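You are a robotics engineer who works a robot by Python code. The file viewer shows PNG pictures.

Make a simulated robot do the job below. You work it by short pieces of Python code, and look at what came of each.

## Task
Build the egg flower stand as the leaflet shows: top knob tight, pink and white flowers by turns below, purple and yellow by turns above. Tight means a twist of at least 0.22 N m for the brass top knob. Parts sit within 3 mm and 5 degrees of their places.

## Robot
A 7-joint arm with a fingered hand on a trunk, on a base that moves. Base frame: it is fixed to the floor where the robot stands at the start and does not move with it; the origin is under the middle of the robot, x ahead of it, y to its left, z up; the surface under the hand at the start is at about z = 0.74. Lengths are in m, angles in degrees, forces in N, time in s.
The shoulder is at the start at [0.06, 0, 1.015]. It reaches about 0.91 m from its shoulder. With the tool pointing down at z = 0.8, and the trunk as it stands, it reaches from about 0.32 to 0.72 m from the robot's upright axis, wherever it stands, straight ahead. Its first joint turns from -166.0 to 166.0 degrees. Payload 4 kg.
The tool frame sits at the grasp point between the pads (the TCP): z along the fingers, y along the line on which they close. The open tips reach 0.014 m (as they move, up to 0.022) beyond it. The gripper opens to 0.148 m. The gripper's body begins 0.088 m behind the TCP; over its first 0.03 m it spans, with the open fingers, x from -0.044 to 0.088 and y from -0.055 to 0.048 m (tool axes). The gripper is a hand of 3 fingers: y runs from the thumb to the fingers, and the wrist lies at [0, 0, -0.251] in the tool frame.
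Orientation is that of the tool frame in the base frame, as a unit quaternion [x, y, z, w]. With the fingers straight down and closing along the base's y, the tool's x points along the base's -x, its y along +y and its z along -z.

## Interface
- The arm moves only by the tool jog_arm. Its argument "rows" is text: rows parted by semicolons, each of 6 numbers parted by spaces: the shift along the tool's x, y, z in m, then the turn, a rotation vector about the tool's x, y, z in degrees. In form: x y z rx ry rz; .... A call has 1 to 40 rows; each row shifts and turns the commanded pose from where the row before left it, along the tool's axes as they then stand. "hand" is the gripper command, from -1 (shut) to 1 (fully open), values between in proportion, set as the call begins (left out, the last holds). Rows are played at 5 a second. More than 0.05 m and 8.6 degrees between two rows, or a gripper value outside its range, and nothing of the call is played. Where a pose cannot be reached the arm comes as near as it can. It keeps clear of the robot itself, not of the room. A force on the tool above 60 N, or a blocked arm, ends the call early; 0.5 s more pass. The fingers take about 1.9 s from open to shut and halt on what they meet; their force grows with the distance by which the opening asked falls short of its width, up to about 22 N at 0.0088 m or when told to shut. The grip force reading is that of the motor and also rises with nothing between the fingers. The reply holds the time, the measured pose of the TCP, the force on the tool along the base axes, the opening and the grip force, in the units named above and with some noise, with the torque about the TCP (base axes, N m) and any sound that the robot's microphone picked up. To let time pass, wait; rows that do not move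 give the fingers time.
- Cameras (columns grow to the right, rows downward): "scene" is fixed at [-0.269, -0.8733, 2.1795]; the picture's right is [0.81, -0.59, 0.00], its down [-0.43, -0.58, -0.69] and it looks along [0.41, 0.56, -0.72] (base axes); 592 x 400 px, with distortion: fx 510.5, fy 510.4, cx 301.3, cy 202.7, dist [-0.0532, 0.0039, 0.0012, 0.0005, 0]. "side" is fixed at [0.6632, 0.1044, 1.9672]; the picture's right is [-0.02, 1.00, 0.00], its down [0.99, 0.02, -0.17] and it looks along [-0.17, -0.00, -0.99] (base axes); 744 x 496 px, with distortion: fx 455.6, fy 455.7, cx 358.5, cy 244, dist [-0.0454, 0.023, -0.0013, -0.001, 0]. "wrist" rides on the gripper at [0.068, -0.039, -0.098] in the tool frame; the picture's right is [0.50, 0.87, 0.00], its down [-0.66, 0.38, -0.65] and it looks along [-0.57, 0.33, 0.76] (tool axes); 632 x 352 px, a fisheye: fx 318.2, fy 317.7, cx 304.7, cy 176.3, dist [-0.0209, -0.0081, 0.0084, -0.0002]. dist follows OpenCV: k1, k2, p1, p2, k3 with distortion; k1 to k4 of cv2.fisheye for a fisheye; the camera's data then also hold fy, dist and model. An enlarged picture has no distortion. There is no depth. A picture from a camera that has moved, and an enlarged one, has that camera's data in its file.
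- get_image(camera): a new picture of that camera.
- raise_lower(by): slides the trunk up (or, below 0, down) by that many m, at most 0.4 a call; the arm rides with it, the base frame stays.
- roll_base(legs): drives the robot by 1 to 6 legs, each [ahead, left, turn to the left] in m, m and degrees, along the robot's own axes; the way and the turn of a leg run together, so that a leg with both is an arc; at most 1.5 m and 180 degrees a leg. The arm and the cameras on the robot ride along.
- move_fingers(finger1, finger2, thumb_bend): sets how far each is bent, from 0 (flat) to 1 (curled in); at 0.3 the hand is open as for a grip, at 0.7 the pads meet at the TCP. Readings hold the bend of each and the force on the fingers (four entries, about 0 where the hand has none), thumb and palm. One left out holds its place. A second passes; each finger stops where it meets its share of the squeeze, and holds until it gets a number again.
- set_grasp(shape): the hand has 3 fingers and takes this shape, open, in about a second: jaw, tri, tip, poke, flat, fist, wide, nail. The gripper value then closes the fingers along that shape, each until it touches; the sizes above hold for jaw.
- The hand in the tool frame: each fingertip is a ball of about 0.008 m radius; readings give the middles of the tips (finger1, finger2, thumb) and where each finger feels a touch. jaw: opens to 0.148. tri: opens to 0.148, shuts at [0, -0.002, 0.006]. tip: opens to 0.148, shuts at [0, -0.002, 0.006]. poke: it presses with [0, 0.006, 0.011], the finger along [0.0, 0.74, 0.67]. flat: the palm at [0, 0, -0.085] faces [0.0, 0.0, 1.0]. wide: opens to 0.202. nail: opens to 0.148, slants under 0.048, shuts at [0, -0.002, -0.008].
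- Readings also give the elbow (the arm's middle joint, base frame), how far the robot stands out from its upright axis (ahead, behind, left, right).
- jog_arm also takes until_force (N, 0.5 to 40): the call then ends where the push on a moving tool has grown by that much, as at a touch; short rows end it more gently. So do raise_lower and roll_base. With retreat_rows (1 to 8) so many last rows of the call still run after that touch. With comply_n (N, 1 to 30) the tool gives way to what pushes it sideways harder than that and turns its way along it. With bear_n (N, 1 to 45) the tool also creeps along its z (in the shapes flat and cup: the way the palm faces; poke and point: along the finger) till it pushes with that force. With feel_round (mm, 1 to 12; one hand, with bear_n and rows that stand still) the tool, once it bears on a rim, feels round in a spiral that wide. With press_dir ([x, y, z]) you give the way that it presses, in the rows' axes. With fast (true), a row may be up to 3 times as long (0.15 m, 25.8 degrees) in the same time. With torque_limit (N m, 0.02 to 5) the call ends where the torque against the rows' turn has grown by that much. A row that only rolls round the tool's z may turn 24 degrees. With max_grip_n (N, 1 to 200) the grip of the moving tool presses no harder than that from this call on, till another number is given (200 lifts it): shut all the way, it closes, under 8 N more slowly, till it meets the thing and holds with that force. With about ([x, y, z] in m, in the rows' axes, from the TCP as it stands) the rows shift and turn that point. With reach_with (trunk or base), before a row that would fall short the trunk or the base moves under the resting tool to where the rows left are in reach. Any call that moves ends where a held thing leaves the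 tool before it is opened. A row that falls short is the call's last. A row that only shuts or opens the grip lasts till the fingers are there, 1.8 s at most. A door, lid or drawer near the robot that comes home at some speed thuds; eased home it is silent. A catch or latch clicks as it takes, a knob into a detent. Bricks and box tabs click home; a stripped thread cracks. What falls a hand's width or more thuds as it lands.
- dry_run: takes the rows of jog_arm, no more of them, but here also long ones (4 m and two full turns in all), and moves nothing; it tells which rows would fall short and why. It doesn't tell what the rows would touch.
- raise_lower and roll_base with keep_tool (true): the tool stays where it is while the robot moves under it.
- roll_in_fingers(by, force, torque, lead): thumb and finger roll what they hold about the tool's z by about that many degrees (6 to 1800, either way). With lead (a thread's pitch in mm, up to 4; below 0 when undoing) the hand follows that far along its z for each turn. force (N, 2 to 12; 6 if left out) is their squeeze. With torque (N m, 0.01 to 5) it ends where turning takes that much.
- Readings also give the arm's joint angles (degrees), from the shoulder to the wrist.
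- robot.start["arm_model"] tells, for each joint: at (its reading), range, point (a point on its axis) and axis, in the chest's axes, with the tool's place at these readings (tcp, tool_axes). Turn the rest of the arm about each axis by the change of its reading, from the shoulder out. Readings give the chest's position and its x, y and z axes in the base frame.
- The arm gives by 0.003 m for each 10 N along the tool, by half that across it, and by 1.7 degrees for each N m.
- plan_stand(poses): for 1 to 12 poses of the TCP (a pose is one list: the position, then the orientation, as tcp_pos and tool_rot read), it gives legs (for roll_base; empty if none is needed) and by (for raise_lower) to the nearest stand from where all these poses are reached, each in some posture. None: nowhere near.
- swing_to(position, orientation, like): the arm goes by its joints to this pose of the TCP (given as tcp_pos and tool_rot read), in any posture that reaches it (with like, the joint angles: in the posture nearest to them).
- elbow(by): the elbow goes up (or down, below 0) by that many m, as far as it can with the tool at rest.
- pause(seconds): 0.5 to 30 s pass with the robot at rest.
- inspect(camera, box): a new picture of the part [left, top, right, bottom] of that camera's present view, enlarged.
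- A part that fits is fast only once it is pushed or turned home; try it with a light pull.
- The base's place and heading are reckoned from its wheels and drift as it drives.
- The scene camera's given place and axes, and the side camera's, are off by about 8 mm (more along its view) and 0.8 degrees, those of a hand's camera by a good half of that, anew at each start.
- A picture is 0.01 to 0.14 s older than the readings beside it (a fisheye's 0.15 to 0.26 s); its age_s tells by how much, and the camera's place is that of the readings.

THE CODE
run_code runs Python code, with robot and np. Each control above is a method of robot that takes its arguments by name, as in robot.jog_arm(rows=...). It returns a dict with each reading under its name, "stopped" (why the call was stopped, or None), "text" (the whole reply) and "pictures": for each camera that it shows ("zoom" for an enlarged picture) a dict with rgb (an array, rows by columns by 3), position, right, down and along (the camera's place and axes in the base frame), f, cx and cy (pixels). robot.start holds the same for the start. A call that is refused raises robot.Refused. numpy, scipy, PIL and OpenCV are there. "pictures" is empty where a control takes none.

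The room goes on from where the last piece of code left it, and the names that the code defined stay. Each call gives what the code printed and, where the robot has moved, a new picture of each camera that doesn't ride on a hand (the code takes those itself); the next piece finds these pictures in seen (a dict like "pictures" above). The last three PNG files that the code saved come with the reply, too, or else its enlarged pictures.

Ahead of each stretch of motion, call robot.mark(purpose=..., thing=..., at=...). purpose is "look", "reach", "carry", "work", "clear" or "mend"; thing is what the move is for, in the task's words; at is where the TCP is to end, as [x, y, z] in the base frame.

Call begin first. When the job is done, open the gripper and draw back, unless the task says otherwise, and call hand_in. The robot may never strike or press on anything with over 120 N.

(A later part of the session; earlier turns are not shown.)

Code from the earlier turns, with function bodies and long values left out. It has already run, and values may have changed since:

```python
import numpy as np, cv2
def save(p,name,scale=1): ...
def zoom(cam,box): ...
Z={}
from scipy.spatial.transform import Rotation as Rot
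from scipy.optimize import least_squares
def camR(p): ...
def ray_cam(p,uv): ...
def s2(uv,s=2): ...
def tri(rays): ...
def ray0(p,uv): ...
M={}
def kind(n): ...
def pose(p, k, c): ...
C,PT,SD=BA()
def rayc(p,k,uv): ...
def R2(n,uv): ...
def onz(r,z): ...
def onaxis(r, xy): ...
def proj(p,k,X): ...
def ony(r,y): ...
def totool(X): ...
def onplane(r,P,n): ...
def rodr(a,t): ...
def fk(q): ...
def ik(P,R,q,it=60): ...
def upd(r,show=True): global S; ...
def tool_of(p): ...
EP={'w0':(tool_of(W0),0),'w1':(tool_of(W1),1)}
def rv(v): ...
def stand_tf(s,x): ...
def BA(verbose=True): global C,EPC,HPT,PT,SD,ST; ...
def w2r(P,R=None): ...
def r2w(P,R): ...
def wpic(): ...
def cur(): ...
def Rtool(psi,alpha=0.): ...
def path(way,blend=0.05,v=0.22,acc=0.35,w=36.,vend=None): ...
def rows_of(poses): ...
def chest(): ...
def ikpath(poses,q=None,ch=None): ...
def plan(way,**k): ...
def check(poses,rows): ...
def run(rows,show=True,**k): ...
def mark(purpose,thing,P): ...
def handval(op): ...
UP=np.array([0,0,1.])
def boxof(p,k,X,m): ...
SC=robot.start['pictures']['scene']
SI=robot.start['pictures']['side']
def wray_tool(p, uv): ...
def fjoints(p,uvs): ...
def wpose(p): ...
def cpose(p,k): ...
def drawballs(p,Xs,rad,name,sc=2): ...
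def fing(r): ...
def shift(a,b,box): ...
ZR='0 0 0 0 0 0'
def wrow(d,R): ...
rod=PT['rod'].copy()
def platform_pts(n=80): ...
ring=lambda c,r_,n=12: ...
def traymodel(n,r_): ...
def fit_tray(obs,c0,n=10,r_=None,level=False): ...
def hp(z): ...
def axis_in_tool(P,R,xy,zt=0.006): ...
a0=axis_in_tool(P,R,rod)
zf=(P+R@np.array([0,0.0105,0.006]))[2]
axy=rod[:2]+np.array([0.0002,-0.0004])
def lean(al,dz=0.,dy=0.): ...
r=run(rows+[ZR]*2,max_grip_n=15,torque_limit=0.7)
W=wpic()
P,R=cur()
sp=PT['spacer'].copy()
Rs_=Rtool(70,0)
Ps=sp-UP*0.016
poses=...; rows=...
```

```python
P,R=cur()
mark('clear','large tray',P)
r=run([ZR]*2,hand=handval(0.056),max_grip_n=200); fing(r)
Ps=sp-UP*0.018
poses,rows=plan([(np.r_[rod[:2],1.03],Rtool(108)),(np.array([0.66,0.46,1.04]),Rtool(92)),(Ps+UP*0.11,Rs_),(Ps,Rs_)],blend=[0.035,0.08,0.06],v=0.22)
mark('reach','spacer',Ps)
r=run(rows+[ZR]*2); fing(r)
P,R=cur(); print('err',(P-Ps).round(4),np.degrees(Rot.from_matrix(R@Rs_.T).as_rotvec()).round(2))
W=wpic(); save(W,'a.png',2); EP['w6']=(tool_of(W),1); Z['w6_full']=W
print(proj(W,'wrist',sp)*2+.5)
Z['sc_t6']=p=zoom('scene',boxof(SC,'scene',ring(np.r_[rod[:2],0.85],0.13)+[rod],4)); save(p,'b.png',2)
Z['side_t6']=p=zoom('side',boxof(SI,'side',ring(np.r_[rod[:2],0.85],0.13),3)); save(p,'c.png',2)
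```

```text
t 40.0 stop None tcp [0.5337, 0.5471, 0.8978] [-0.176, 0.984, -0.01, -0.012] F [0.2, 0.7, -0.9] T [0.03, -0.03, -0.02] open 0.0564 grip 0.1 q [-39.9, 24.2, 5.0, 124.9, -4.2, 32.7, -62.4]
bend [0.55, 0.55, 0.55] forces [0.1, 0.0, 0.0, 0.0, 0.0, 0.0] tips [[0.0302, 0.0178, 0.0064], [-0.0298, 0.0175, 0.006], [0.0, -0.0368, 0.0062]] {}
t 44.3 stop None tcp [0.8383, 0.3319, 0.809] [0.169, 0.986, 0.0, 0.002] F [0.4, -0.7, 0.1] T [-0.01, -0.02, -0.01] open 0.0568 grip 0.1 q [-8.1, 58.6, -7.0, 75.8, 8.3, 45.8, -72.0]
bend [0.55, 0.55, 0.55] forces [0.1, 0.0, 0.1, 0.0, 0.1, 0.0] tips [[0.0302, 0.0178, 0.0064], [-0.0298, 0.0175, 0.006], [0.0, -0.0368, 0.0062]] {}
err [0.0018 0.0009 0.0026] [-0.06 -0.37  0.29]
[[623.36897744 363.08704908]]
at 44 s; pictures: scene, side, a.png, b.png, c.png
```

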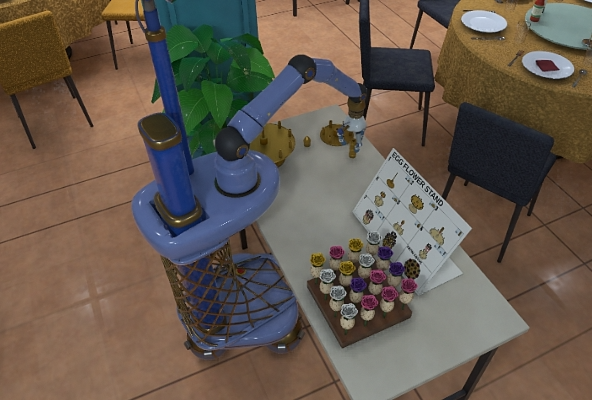

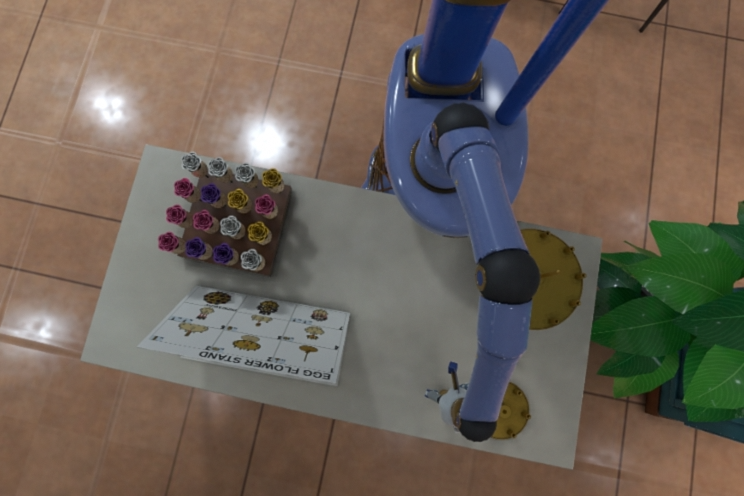

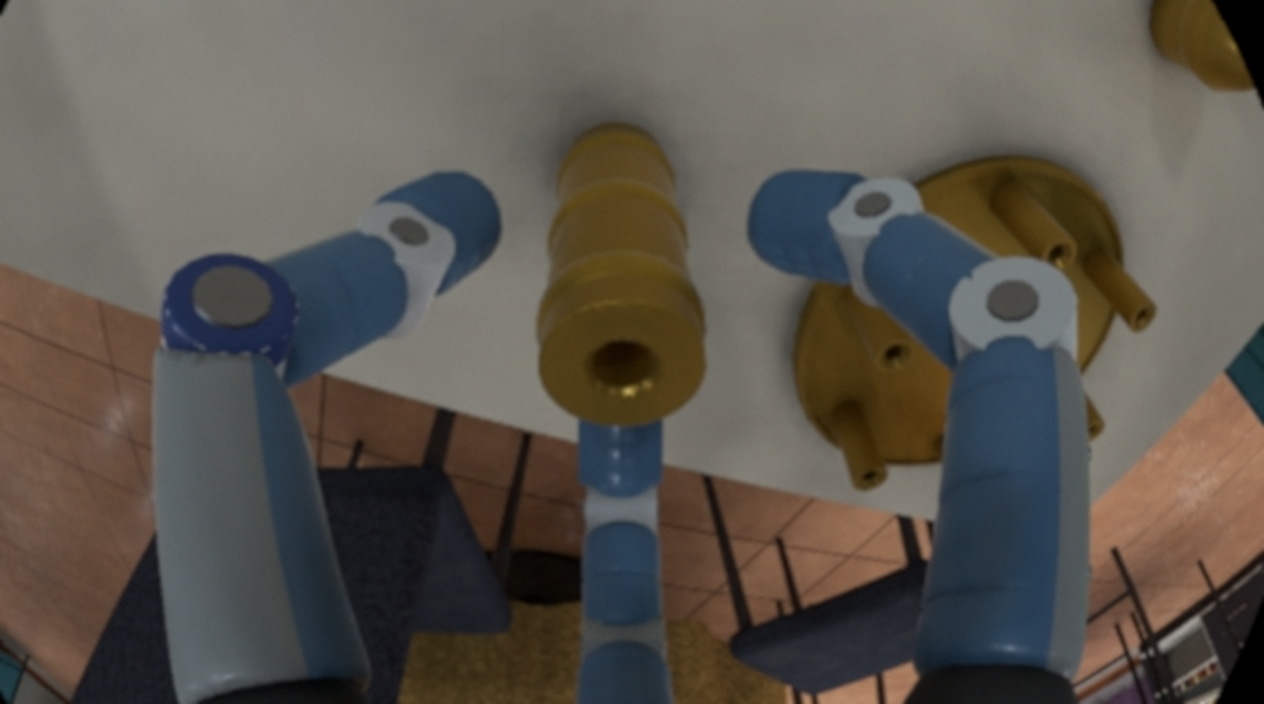

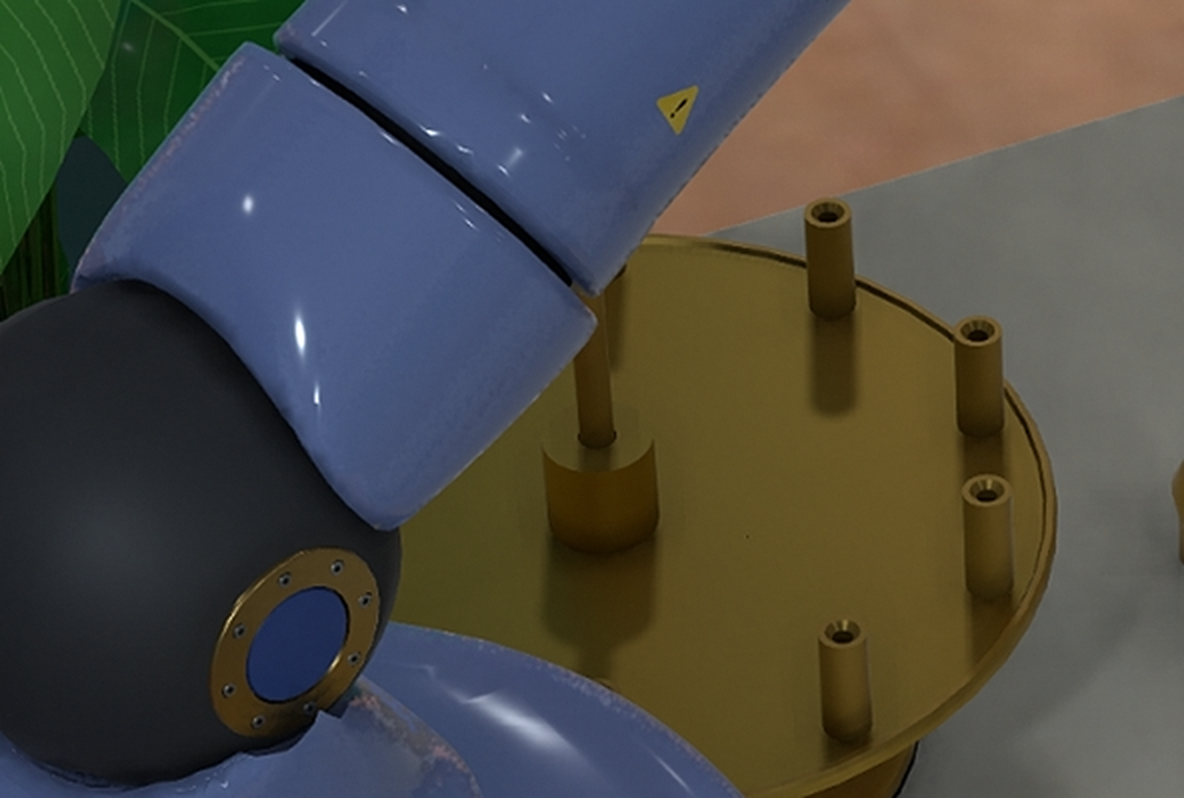

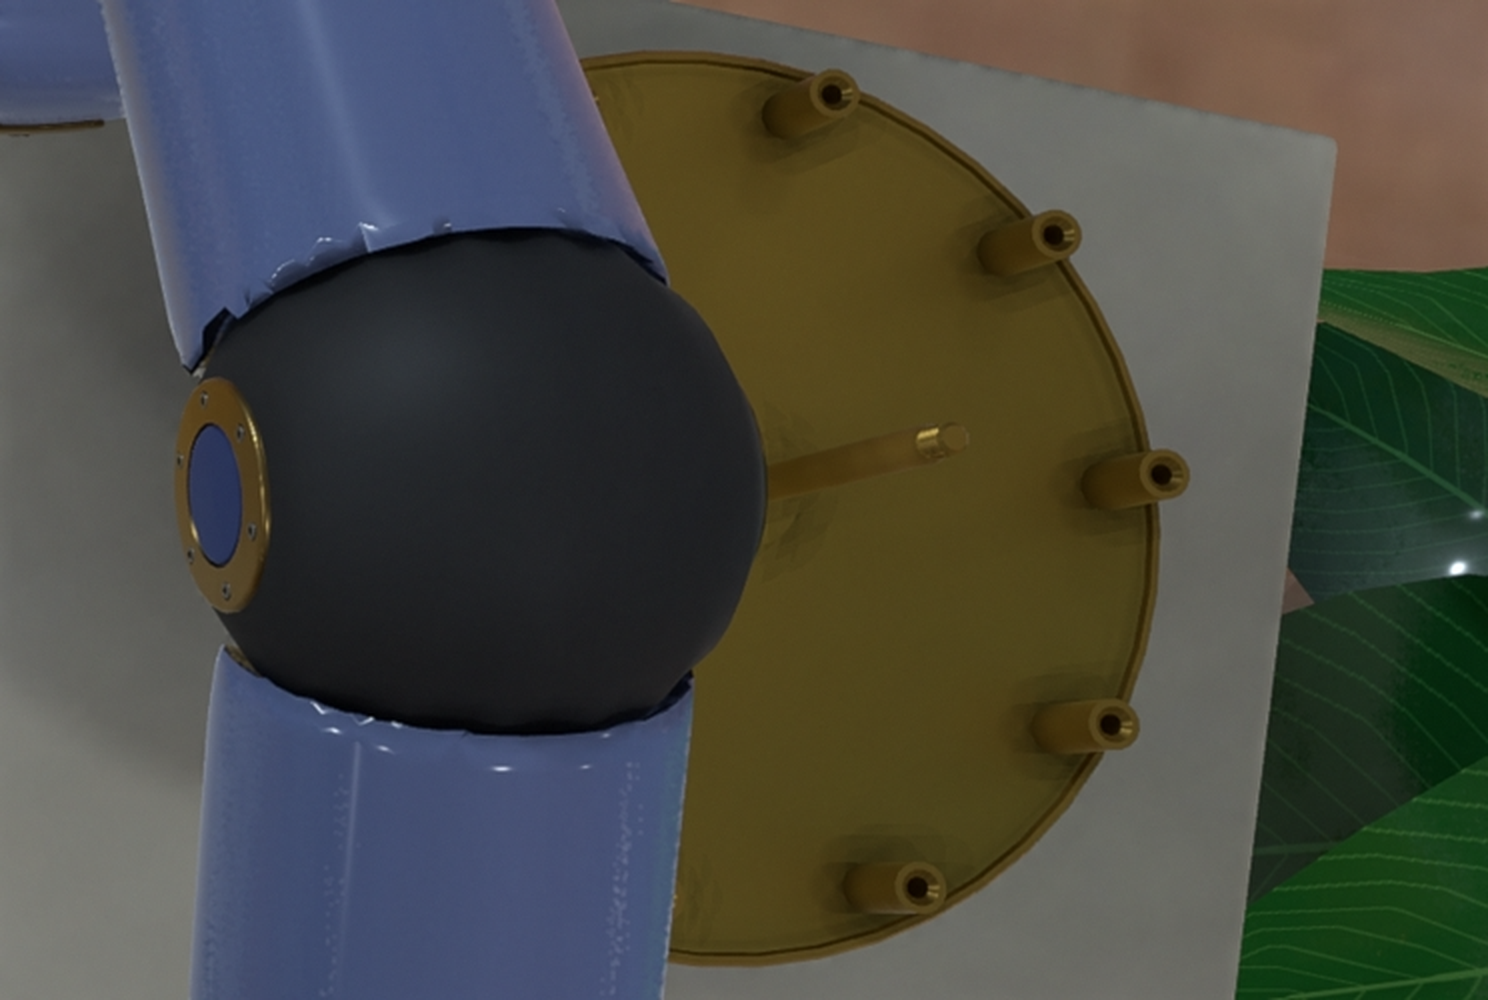

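```python
cB,RBt=fit_tray([(Z['side_t6'],'side',[(837,92),(1058,233),(1166,474),(1115,723),(921,887)]),(Z['sc_t6'],'scene',[(597,438),(828,213),(978,330),(987,490),(842,633)])],np.r_[rod[:2],0.85])
print('collar',PT['collar'],'rod now',onz(rayc(Z['side_t6'],'side',s2((956,436))),rod[2])-rod)
for k,uv in {'spacer':(622,367),'S4':(1058,248),'S5':(1140,317),'S3':(893,354),'S2':(868,476)}.items():
    print(k,(proj(W,'wrist',PT[k])*2+.5).round(1),uv); M[k].append(('w6_full',uv))
BA(False); print({k:PT[k].round(4) for k in ('rod','spacer','Shub','knob','collar')})
```

```text
hub top [0.538  0.5493 0.8505] tilt [0.74 0.49] yaw 21.3 rms 1.51 bottom [0.5377 0.5497 0.8165]
collar [0.53746654 0.54960412 0.81590748] rod now [-0.0003226   0.00040552  0.        ]
spacer [[623.4 363.1]] (622, 367)
S4 [[1061.1  252.9]] (1058, 248)
S5 [[1145.1  315.2]] (1140, 317)
S3 [[898.3 352.9]] (893, 354)
S2 [[872.2 477.8]] (868, 476)
chi2 278.8 dof 216
side [-6.1 -5.6 -0.5] [ 0.11  0.38 -0.31] sd [1.4 1.  1.3] [0.05 0.06 0.08]
scene [-8.9 -3.3 -3.8] [-0.47 -0.56  0.24] sd [2.  1.2 1.7] [0.04 0.07 0.07]
wrist [-4.5  3.   0.3] [0.25 0.63 0.23] sd [0.5 0.5 0.7] [0.05 0.06 0.06]
stand 1 [3.3 4.3] -0.15 sd [0.58 0.59 0.07]
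{'rod': array([0.5384, 0.5499, 0.98  ]), 'spacer': array([0.84  , 0.3337, 0.8259]), 'Shub': array([0.8736, 0.4813, 0.7753]), 'knob': array([0.7285, 0.5061, 0.7909]), 'collar': array([0.5382, 0.5499, 0.8156])}
at 44 s; pictures: none, as the robot has not moved
```

```python
rod=PT['rod'].copy(); P,R=cur()
top=onz(rayc(W,'wrist',s2((622,367))),PT['spacer'][2]); d=top-UP*0.017-P; print(d)
mark('reach','spacer',P+d)
r=run([wrow(d,R)]+[ZR]*4,hand=-1,max_grip_n=12); fing(r)
W=wpic(); save(W,'c.png',2)
```

```text
[-0.00062503 -0.00116017 -0.00155223]
t 45.8 stop None tcp [0.8376, 0.3309, 0.8078] [0.169, 0.986, 0.001, 0.003] F [0.1, 1.0, 0.3] T [0.03, -0.03, -0.03] open 0.0262 grip 1.2 q [-7.9, 58.6, -6.9, 76.1, 8.3, 45.4, -72.2]
bend [0.63, 0.63, 0.63] forces [0.9, 1.3, 0.0, 0.0, 1.0, 0.0] tips [[0.0192, 0.0109, 0.0057], [-0.018, 0.009, 0.0064], [0.0004, -0.0211, 0.0061]] {'touch': [[0.0132, 0.0073, 0.0064], [-0.0126, 0.009, 0.0055], [0.0003, -0.0139, 0.0059]]}
at 46 s; pictures: scene, side, c.png
```

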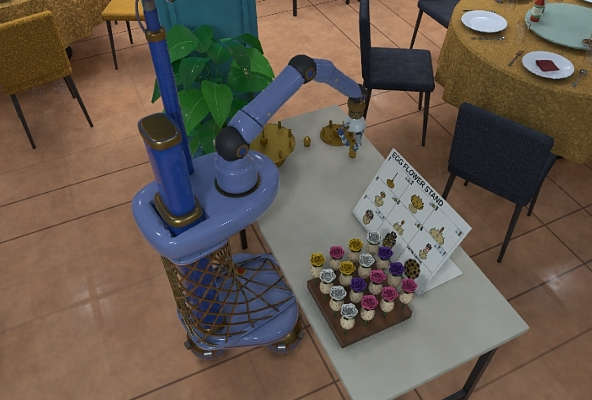

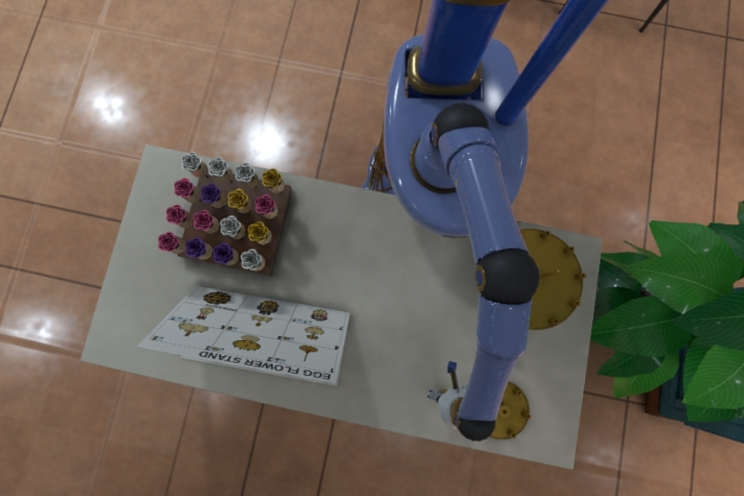

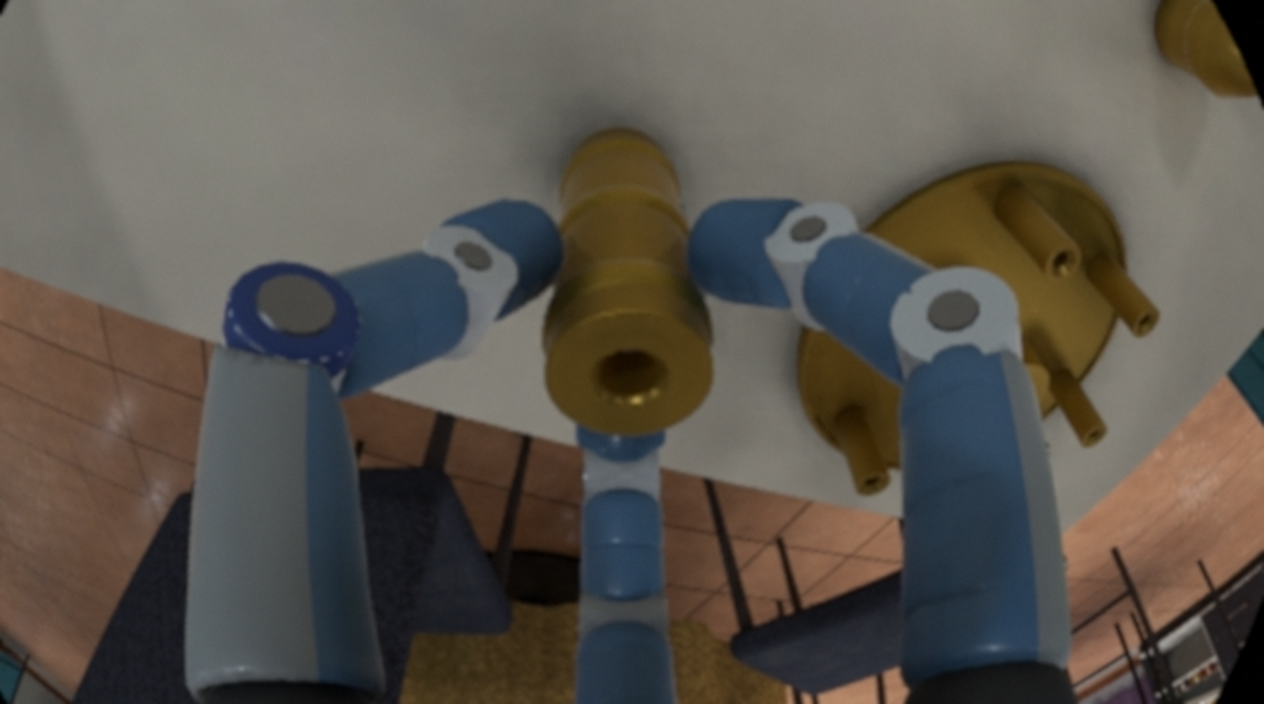

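```python
r=run([ZR]*3); fing(r)
if r['finger_force']>8:
    P,R=cur(); spo=R.T@(np.r_[top[:2],top[2]-0.085]-P); print('bottom in tool',spo)
    Rp=Rtool(110); Pp=rod+UP*0.012-Rp@spo
    poses,rows=plan([(P+np.array([-0.01,0.005,0.15]),Rtool(74)),(np.array([0.66,0.47,1.09]),Rtool(96)),(Pp+UP*0.015,Rp),(Pp,Rp)],blend=[0.1,0.08,0.02],v=0.22,acc=0.3)
    print([(np.round(np.linalg.norm(p_[:2]-rod[:2]),3),round(p_[2]-spo[2]-rod[2],3)) for p_,_ in poses[-9:]])
    mark('carry','spacer',Pp)
    r=run(rows+[ZR]*2); fing(r); print(r.get('mean force'))
    P,R=cur(); print('err',(P-Pp).round(4),np.degrees(Rot.from_matrix(R@Rp.T).as_rotvec()).round(2))
    W=wpic(); Z['w7_full']=W; EP['w7']=(tool_of(W),1)
    Z['w7_z']=p=zoom('wrist',[235,10,395,225]); save(p,'a.png',2)
    Z['sc_t7']=p=zoom('scene',boxof(SC,'scene',[rod-UP*0.04,rod+UP*0.11],12)); save(p,'b.png',2)
    Z['side_t7']=p=zoom('side',boxof(SI,'side',[rod-UP*0.04,rod+UP*0.11],25)); save(p,'c.png',2)
```

```text
t 46.5 stop None tcp [0.837, 0.3314, 0.8071] [0.169, 0.986, 0.001, 0.003] F [0.2, -0.1, -0.7] T [0.01, 0.02, -0.02] open 0.0262 grip 8.6 q [-7.9, 58.6, -6.9, 76.1, 8.3, 45.4, -72.2]
bend [0.63, 0.64, 0.63] forces [6.9, 6.6, 0.0, 0.0, 6.3, 0.0] tips [[0.0179, 0.0095, 0.0049], [-0.0169, 0.0092, 0.0062], [0.0, -0.0197, 0.0054]] {'touch': [[0.0129, 0.0068, 0.0051], [-0.0114, 0.0076, 0.0067], [0.0011, -0.0139, 0.0047]]}
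bottom in tool [-6.02179855e-05 -3.98397731e-04  6.65952504e-02]
[(np.float64(0.213), np.float64(0.002)), (np.float64(0.175), np.float64(0.021)), (np.float64(0.134), np.float64(0.033)), (np.float64(0.092), np.float64(0.037)), (np.float64(0.056), np.float64(0.033)), (np.float64(0.028), np.float64(0.03)), (np.float64(0.008), np.float64(0.026)), (np.float64(0.0), np.float64(0.017)), (np.float64(0.0), np.float64(0.012))]
t 50.4 stop None tcp [0.5369, 0.5483, 1.059] [-0.174, 0.985, 0.0, -0.002] F [0.1, 0.6, -1.4] T [0.03, 0.03, 0.0] open 0.0263 grip 12.3 q [-34.7, 5.4, 9.8, 115.8, -0.9, 59.0, -65.3]
bend [0.64, 0.65, 0.63] forces [11.3, 10.2, 0.1, 0.0, 8.2, 0.0] tips [[0.0179, 0.0095, 0.0049], [-0.0159, 0.0087, 0.0053], [0.0001, -0.0192, 0.0053]] {'touch': [[0.0129, 0.0078, 0.0051], [-0.0112, 0.0078, 0.0054], [0.0008, -0.0139, 0.0049]]}
[0.21, 0.18, -1.64]
err [0.0018 0.0018 0.0011] [-0.06  0.15 -0.07]
at 50 s; pictures: scene, side, a.png, b.png, c.png
```

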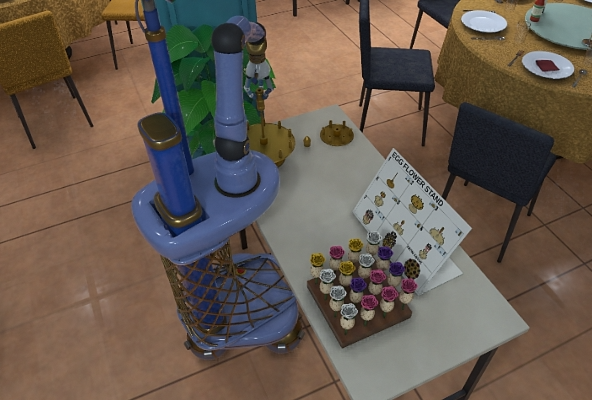

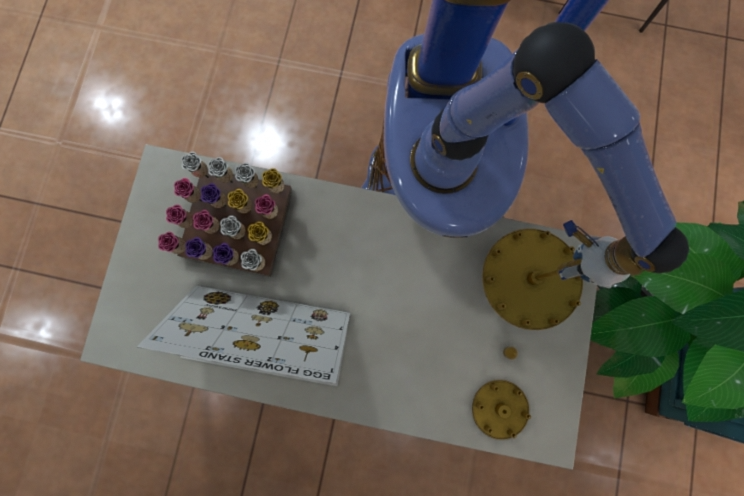

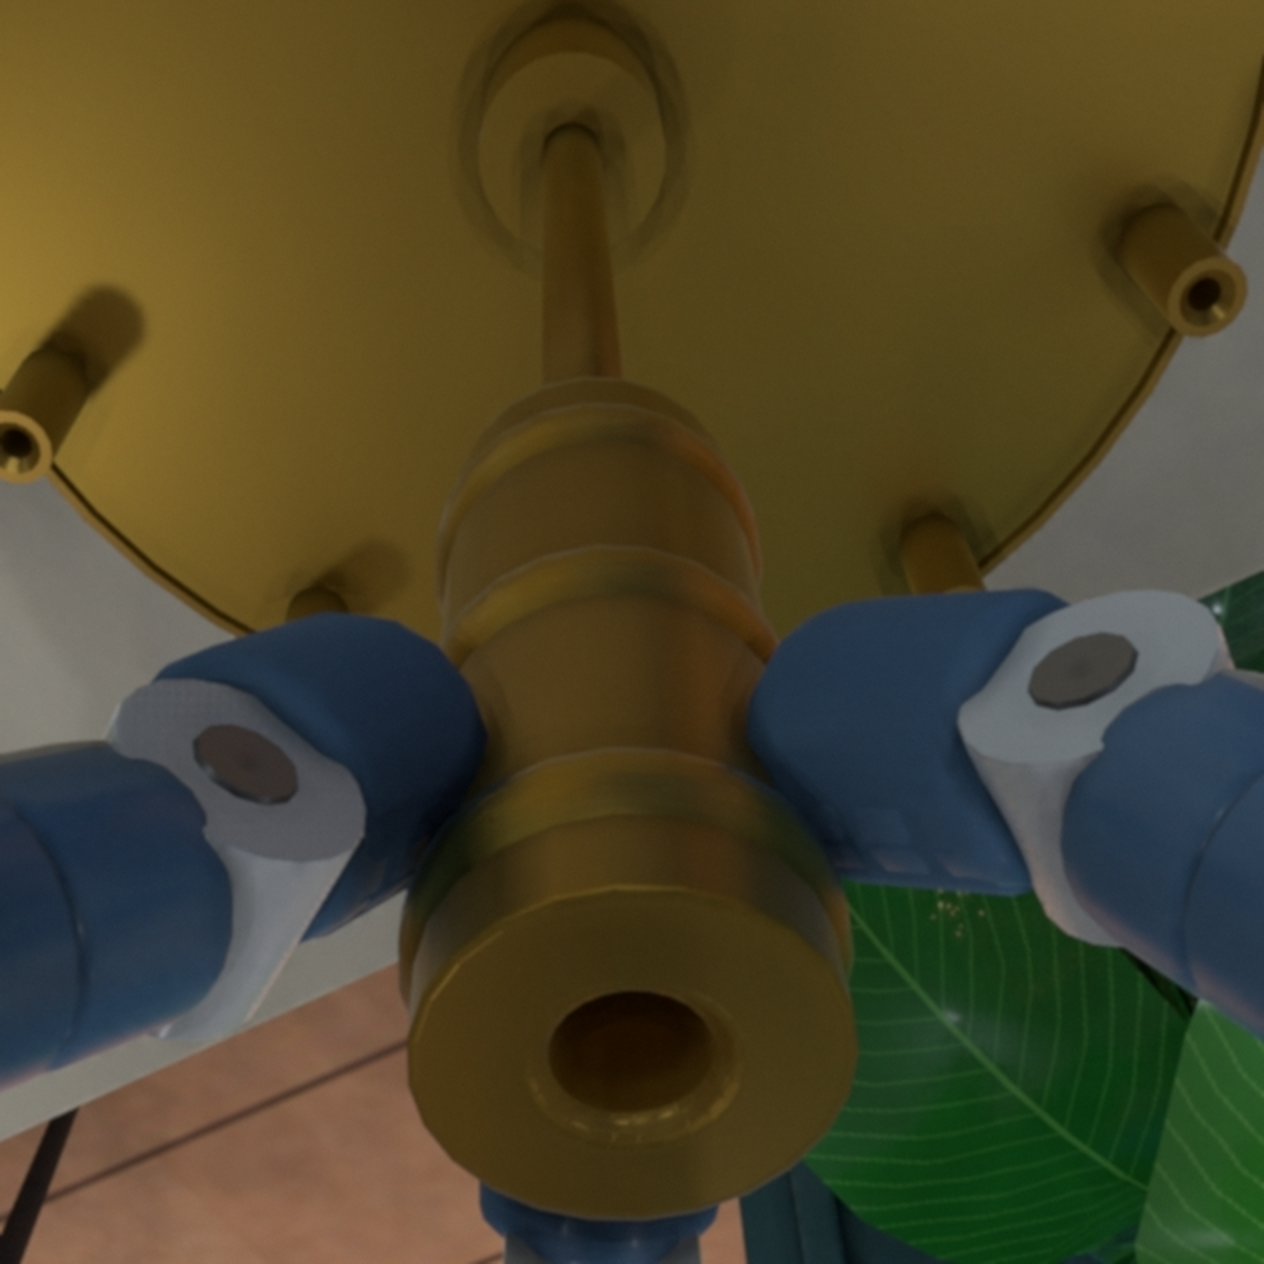

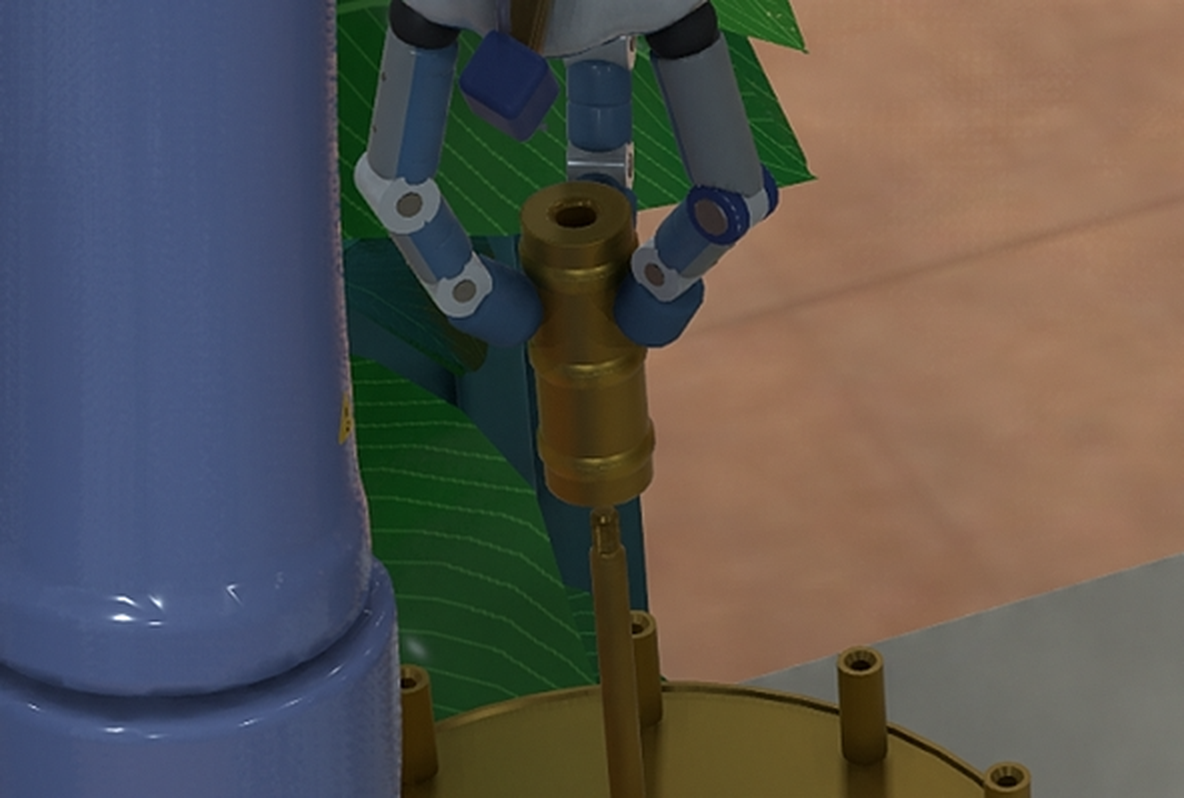

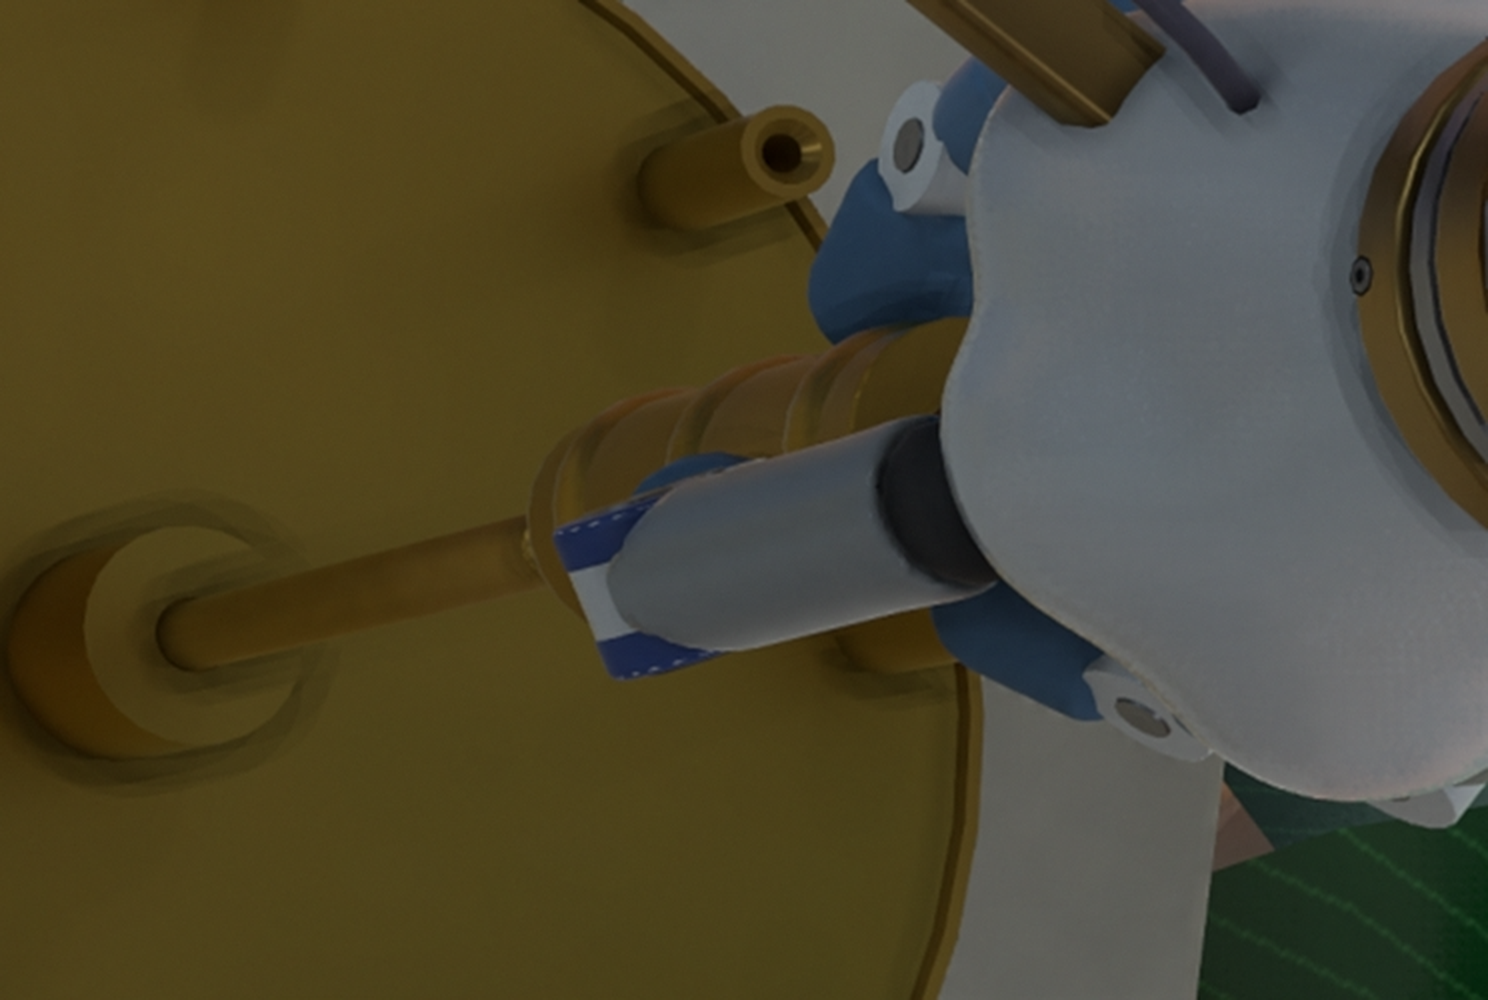

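```python
def fit_cyl(top_obs,bot_edges,L,rad,c0):
    tr=[rayc(p,k,s2(uv)) for p,k,uv in top_obs]; br=[rayc(p,k,s2(uv)) for p,k,uv in bot_edges]
    def f(x):
        ax=np.array([x[3],x[4],1.]);ax/=np.linalg.norm(ax); b=x[:3]; t=b+ax*L; res=[]
        for o,d in tr: res+=list(np.cross(t-o,d))
        for r_ in br: res.append(np.linalg.norm(onplane(r_,b,ax)-b)-rad)
        return np.r_[res,(x[2]-c0[2])*0.3]*1000
    s=least_squares(f,np.r_[c0,0,0],x_scale=1e-3); print('bottom',s.x[:3].round(4),'tilt',np.degrees(s.x[3:]).round(2),s.fun.round(1)); return s.x[:3],np.array([s.x[3],s.x[4],1])/np.linalg.norm([s.x[3],s.x[4],1])
w,sc_,si=Z['w7_z'],Z['sc_t7'],Z['side_t7']
b,ax=fit_cyl([(w,'wrist',(633,1063)),(sc_,'scene',(575,214))],[(w,'wrist',(600,377)),(w,'wrist',(520,400)),(w,'wrist',(690,415)),(sc_,'scene',(601,506)),(sc_,'scene',(556,493)),(sc_,'scene',(645,490)),(si,'side',(528,520)),(si,'side',(549,455)),(si,'side',(553,588))],0.085,0.0145,P+R@spo)
print('rod',rod,'hub by wrist',onz(rayc(w,'wrist',s2((572,156))),0.85).round(4),'rod tip px',proj(sc_,'scene',rod)*2+.5)
cB,RBt=fit_tray([(w,'wrist',[(572,156),(1206,295),(15,445)]),(si,'side',[(788,151),(194,635)]),(sc_,'scene',[(860,660),(1007,777)])],np.r_[rod[:2],0.85],level=True)
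```

```text
bottom [0.5396 0.5514 0.9909] tilt [-0.11  1.1 ] [ 0.5 -0.3  0.1 -0.7  0.4 -0.  -0.5 -0.9 -0.   0.1 -0.3  0.3  0.5  0.9
 -0.4 -0.7]
rod [0.53841068 0.54992723 0.97998918] hub by wrist [0.539  0.5513 0.85  ] rod tip px [[602.00407944 511.37971604]]
hub top [0.5388 0.5507 0.8498] tilt [0. 0.] yaw 21.1 rms 2.87 bottom [0.5388 0.5507 0.8158]
at 50 s; pictures: none, as the robot has not moved
```

```python
rodxy=np.array([0.5386,0.5502])
P,R=cur()
def align(ax):
    v=np.cross(ax,UP); return rv(v/max(np.linalg.norm(v),1e-9)*np.arcsin(np.linalg.norm(v)))
dR=align(ax); Rn=dR@R; off=dR@(P-b)
def hp(z): return (np.r_[rodxy,z]+off,Rn)
poses,rows=plan([hp(rod[2]+0.004),hp(0.8475)],blend=0.003,v=0.025,w=5); print(len(rows))
mark('carry','spacer',hp(0.85)[0])
r=run(rows,until_force=3); fing(r)
P,R=cur(); print('bottom',(P-off).round(4))
W=wpic(); save(W,'a.png',2)
```

```text
30
t 54.6 stop stopped in row 18: the force on the tool changed by as much as was asked; the commanded pose now lies on the row's line, as far along as the tool got tcp [0.5366, 0.5446, 0.9796] [-0.174, 0.985, 0.009, -0.001] F [1.7, 1.6, -1.3] T [0.05, -0.05, -0.02] open 0.0256 grip 11.9 q [-34.1, 12.1, 9.8, 123.5, -1.5, 44.1, -65.5]
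bend [0.63, 0.64, 0.63] forces [11.5, 10.8, 0.0, 0.1, 7.6, 0.0] tips [[0.0173, 0.0111, 0.005], [-0.016, 0.0103, 0.0061], [-0.0001, -0.0179, 0.0049]] {'touch': [[0.0127, 0.007, 0.0044], [-0.0111, 0.0088, 0.0061], [0.0013, -0.0128, 0.004]]}
bottom [0.5393 0.5482 0.9116]
at 55 s; pictures: scene, side, a.png
```

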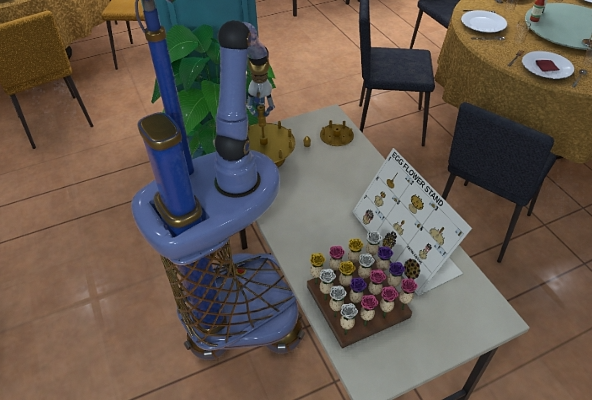

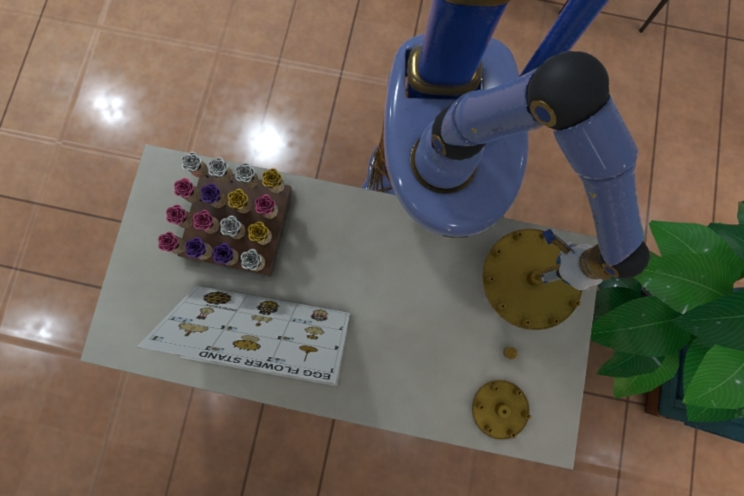

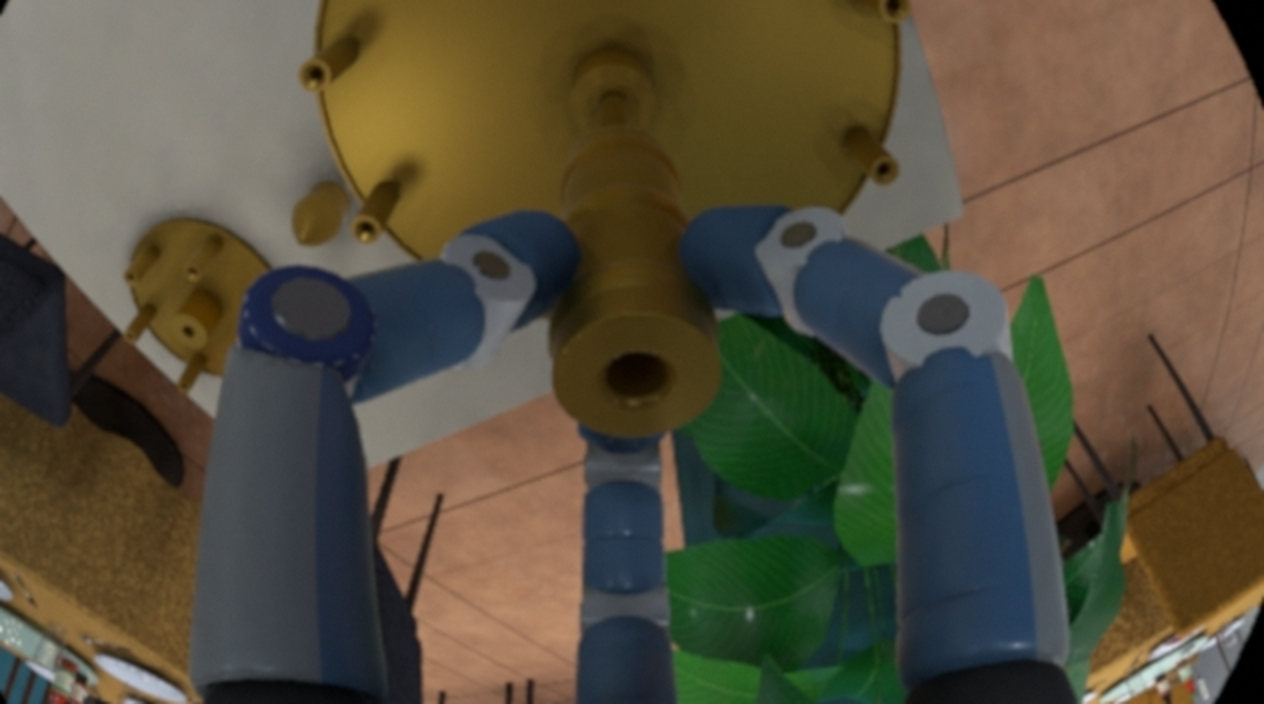

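```python
rodxy=np.array([0.5396,0.5502])
P,R=cur(); Rn=R
poses,rows=plan([hp(0.903),hp(0.8470)],blend=0.004,v=0.025,w=5)
r=run(rows,until_force=3.5); fing(r)
P,R=cur(); print('bottom',(P-off).round(4))
W=wpic(); save(W,'a.png',2)
p=zoom('scene',boxof(SC,'scene',[rod-UP*0.16,rod+UP*0.0],12)); save(p,'b.png',2)
```

```text
t 57.9 stop None tcp [0.5357, 0.5471, 0.9156] [-0.174, 0.985, 0.009, -0.001] F [0.3, -1.4, -0.3] T [0.0, -0.04, 0.01] open 0.0255 grip 11.5 q [-35.2, 20.6, 9.2, 126.1, -4.1, 33.2, -63.1]
bend [0.63, 0.64, 0.63] forces [11.7, 10.5, 0.1, 0.0, 8.8, 0.0] tips [[0.0181, 0.011, 0.0048], [-0.016, 0.0103, 0.0061], [0.0, -0.0192, 0.0052]] {'touch': [[0.0134, 0.0081, 0.0053], [-0.0107, 0.0078, 0.0063], [0.001, -0.0144, 0.0049]]}
bottom [0.5404 0.5501 0.8473]
at 58 s; pictures: scene, side, a.png, b.png
```

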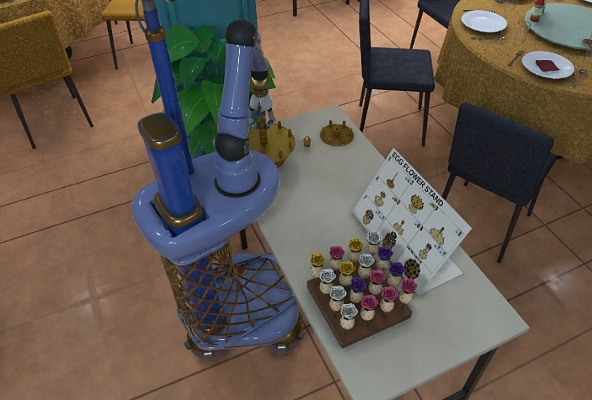

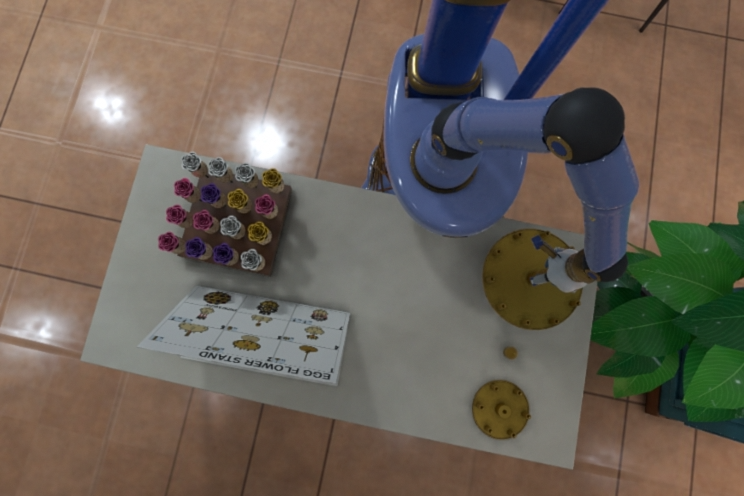

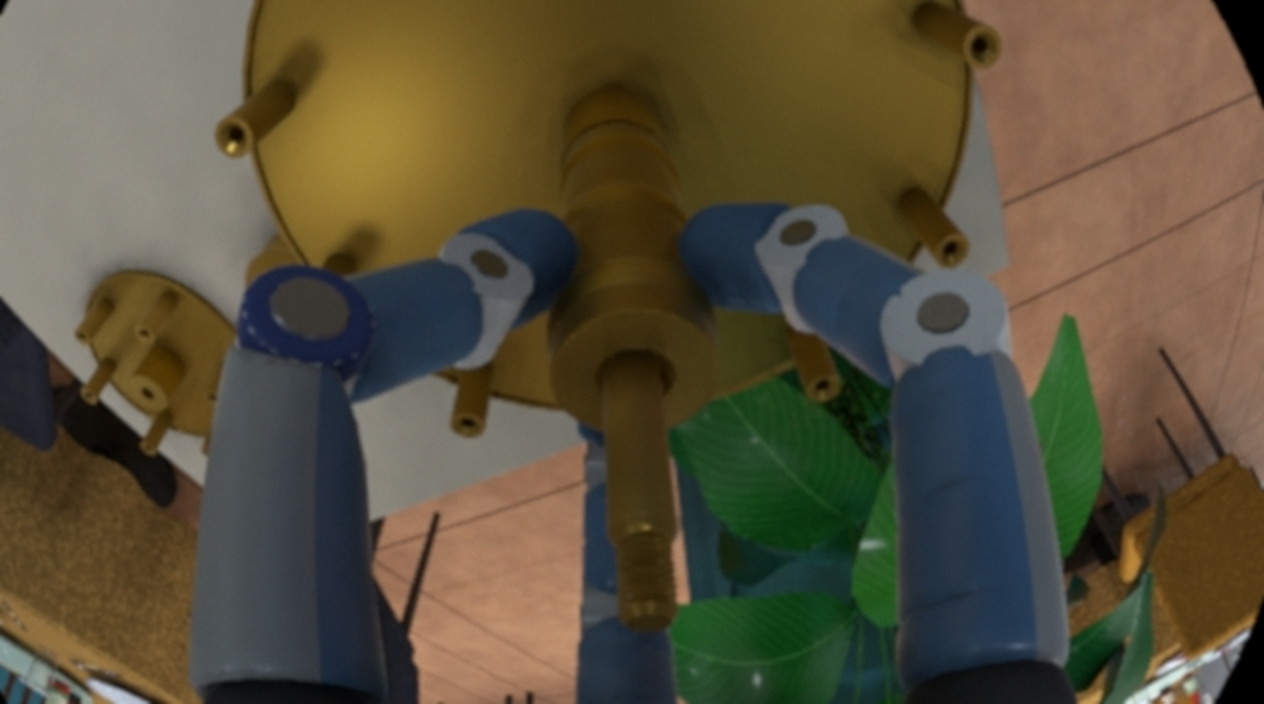

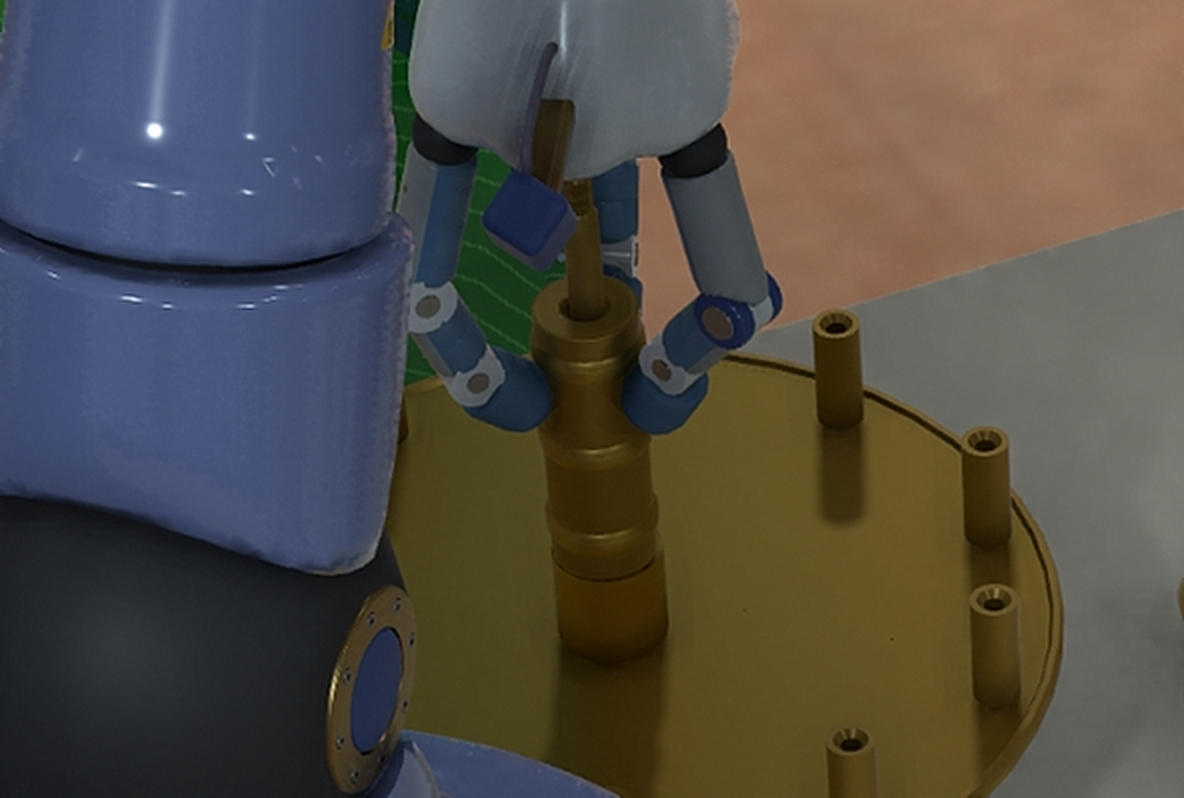

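```python
p=zoom('wrist',[295,255,350,320]); save(p,'c.png',1); pTh=p
sh=PT['Shub'].copy(); yawS=np.degrees(np.angle(np.mean([np.exp(6j*np.arctan2(*(PT['S%d'%i]-sh)[1::-1])) for i in range(6)]))/6); print('yaw small',yawS)
P,R=cur()
mark('clear','spacer',P)
r=run([ZR]*2,hand=handval(0.054),max_grip_n=200); fing(r)
psiS=yawS+90; Rs_=Rtool(psiS); Ps=sh-UP*0.009
poses,rows=plan([(np.r_[rod[:2],1.03],Rtool(110)),(np.array([0.72,0.51,1.0]),Rtool(110)),(Ps+UP*0.10,Rs_),(Ps,Rs_)],blend=[0.035,0.08,0.06],v=0.22)
check(poses,rows)
mark('reach','small tray',Ps)
r=run(rows+[ZR]*2); fing(r)
P,R=cur(); print('err',(P-Ps).round(4),np.degrees(Rot.from_matrix(R@Rs_.T).as_rotvec()).round(2))
W=wpic(); save(W,'a.png',2); EP['w8']=(tool_of(W),1); Z['w8_full']=W
for k in ['Shub']+['S%d'%i for i in range(6)]: print(k,(proj(W,'wrist',PT[k])*2+.5).round())
```

```text
yaw small 19.926417897489603
t 59.5 stop None tcp [0.5364, 0.5478, 0.9153] [-0.174, 0.985, 0.009, -0.002] F [-0.4, -0.3, -0.6] T [-0.02, 0.04, 0.03] open 0.0536 grip 0.0 q [-35.3, 20.7, 9.2, 126.1, -4.1, 33.1, -63.0]
bend [0.56, 0.56, 0.56] forces [0.0, 0.0, 0.0, 0.0, 0.1, 0.0] tips [[0.0304, 0.0172, 0.0061], [-0.0295, 0.0165, 0.006], [0.0002, -0.0351, 0.006]] {}
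18 rows; ik err 0.0001 end q [-16.  75.   3.  50.  -3.  56. -92.] margin [127.  43. 138.  21. 160.  55.  80.]
every row is in reach
fingertips at the last pose, as now bent (base frame): [[0.839, 0.482, 0.761], [0.895, 0.503, 0.761], [0.884, 0.444, 0.761]]
t 63.5 stop None tcp [0.8725, 0.4772, 0.7683] [-0.174, 0.985, 0.001, 0.002] F [-0.9, 0.5, 0.2] T [0.02, 0.0, 0.04] open 0.0533 grip 0.1 q [-15.3, 74.6, 3.9, 49.2, -4.2, 56.1, -91.6]
bend [0.55, 0.56, 0.56] forces [0.0, 0.0, 0.1, 0.0, 0.1, 0.1] tips [[0.0304, 0.0172, 0.0061], [-0.0295, 0.0165, 0.006], [0.0002, -0.0351, 0.006]] {}
err [ 0.0018 -0.0012  0.0021] [ 0.27  0.04 -0.11]
Shub [[638. 338.]]
S0 [[752. 510.]]
S1 [[508. 513.]]
S2 [[330. 353.]]
S3 [[438.  76.]]
S4 [[851.  80.]]
S5 [[929. 349.]]
at 64 s; pictures: scene, side, c.png, a.png
```

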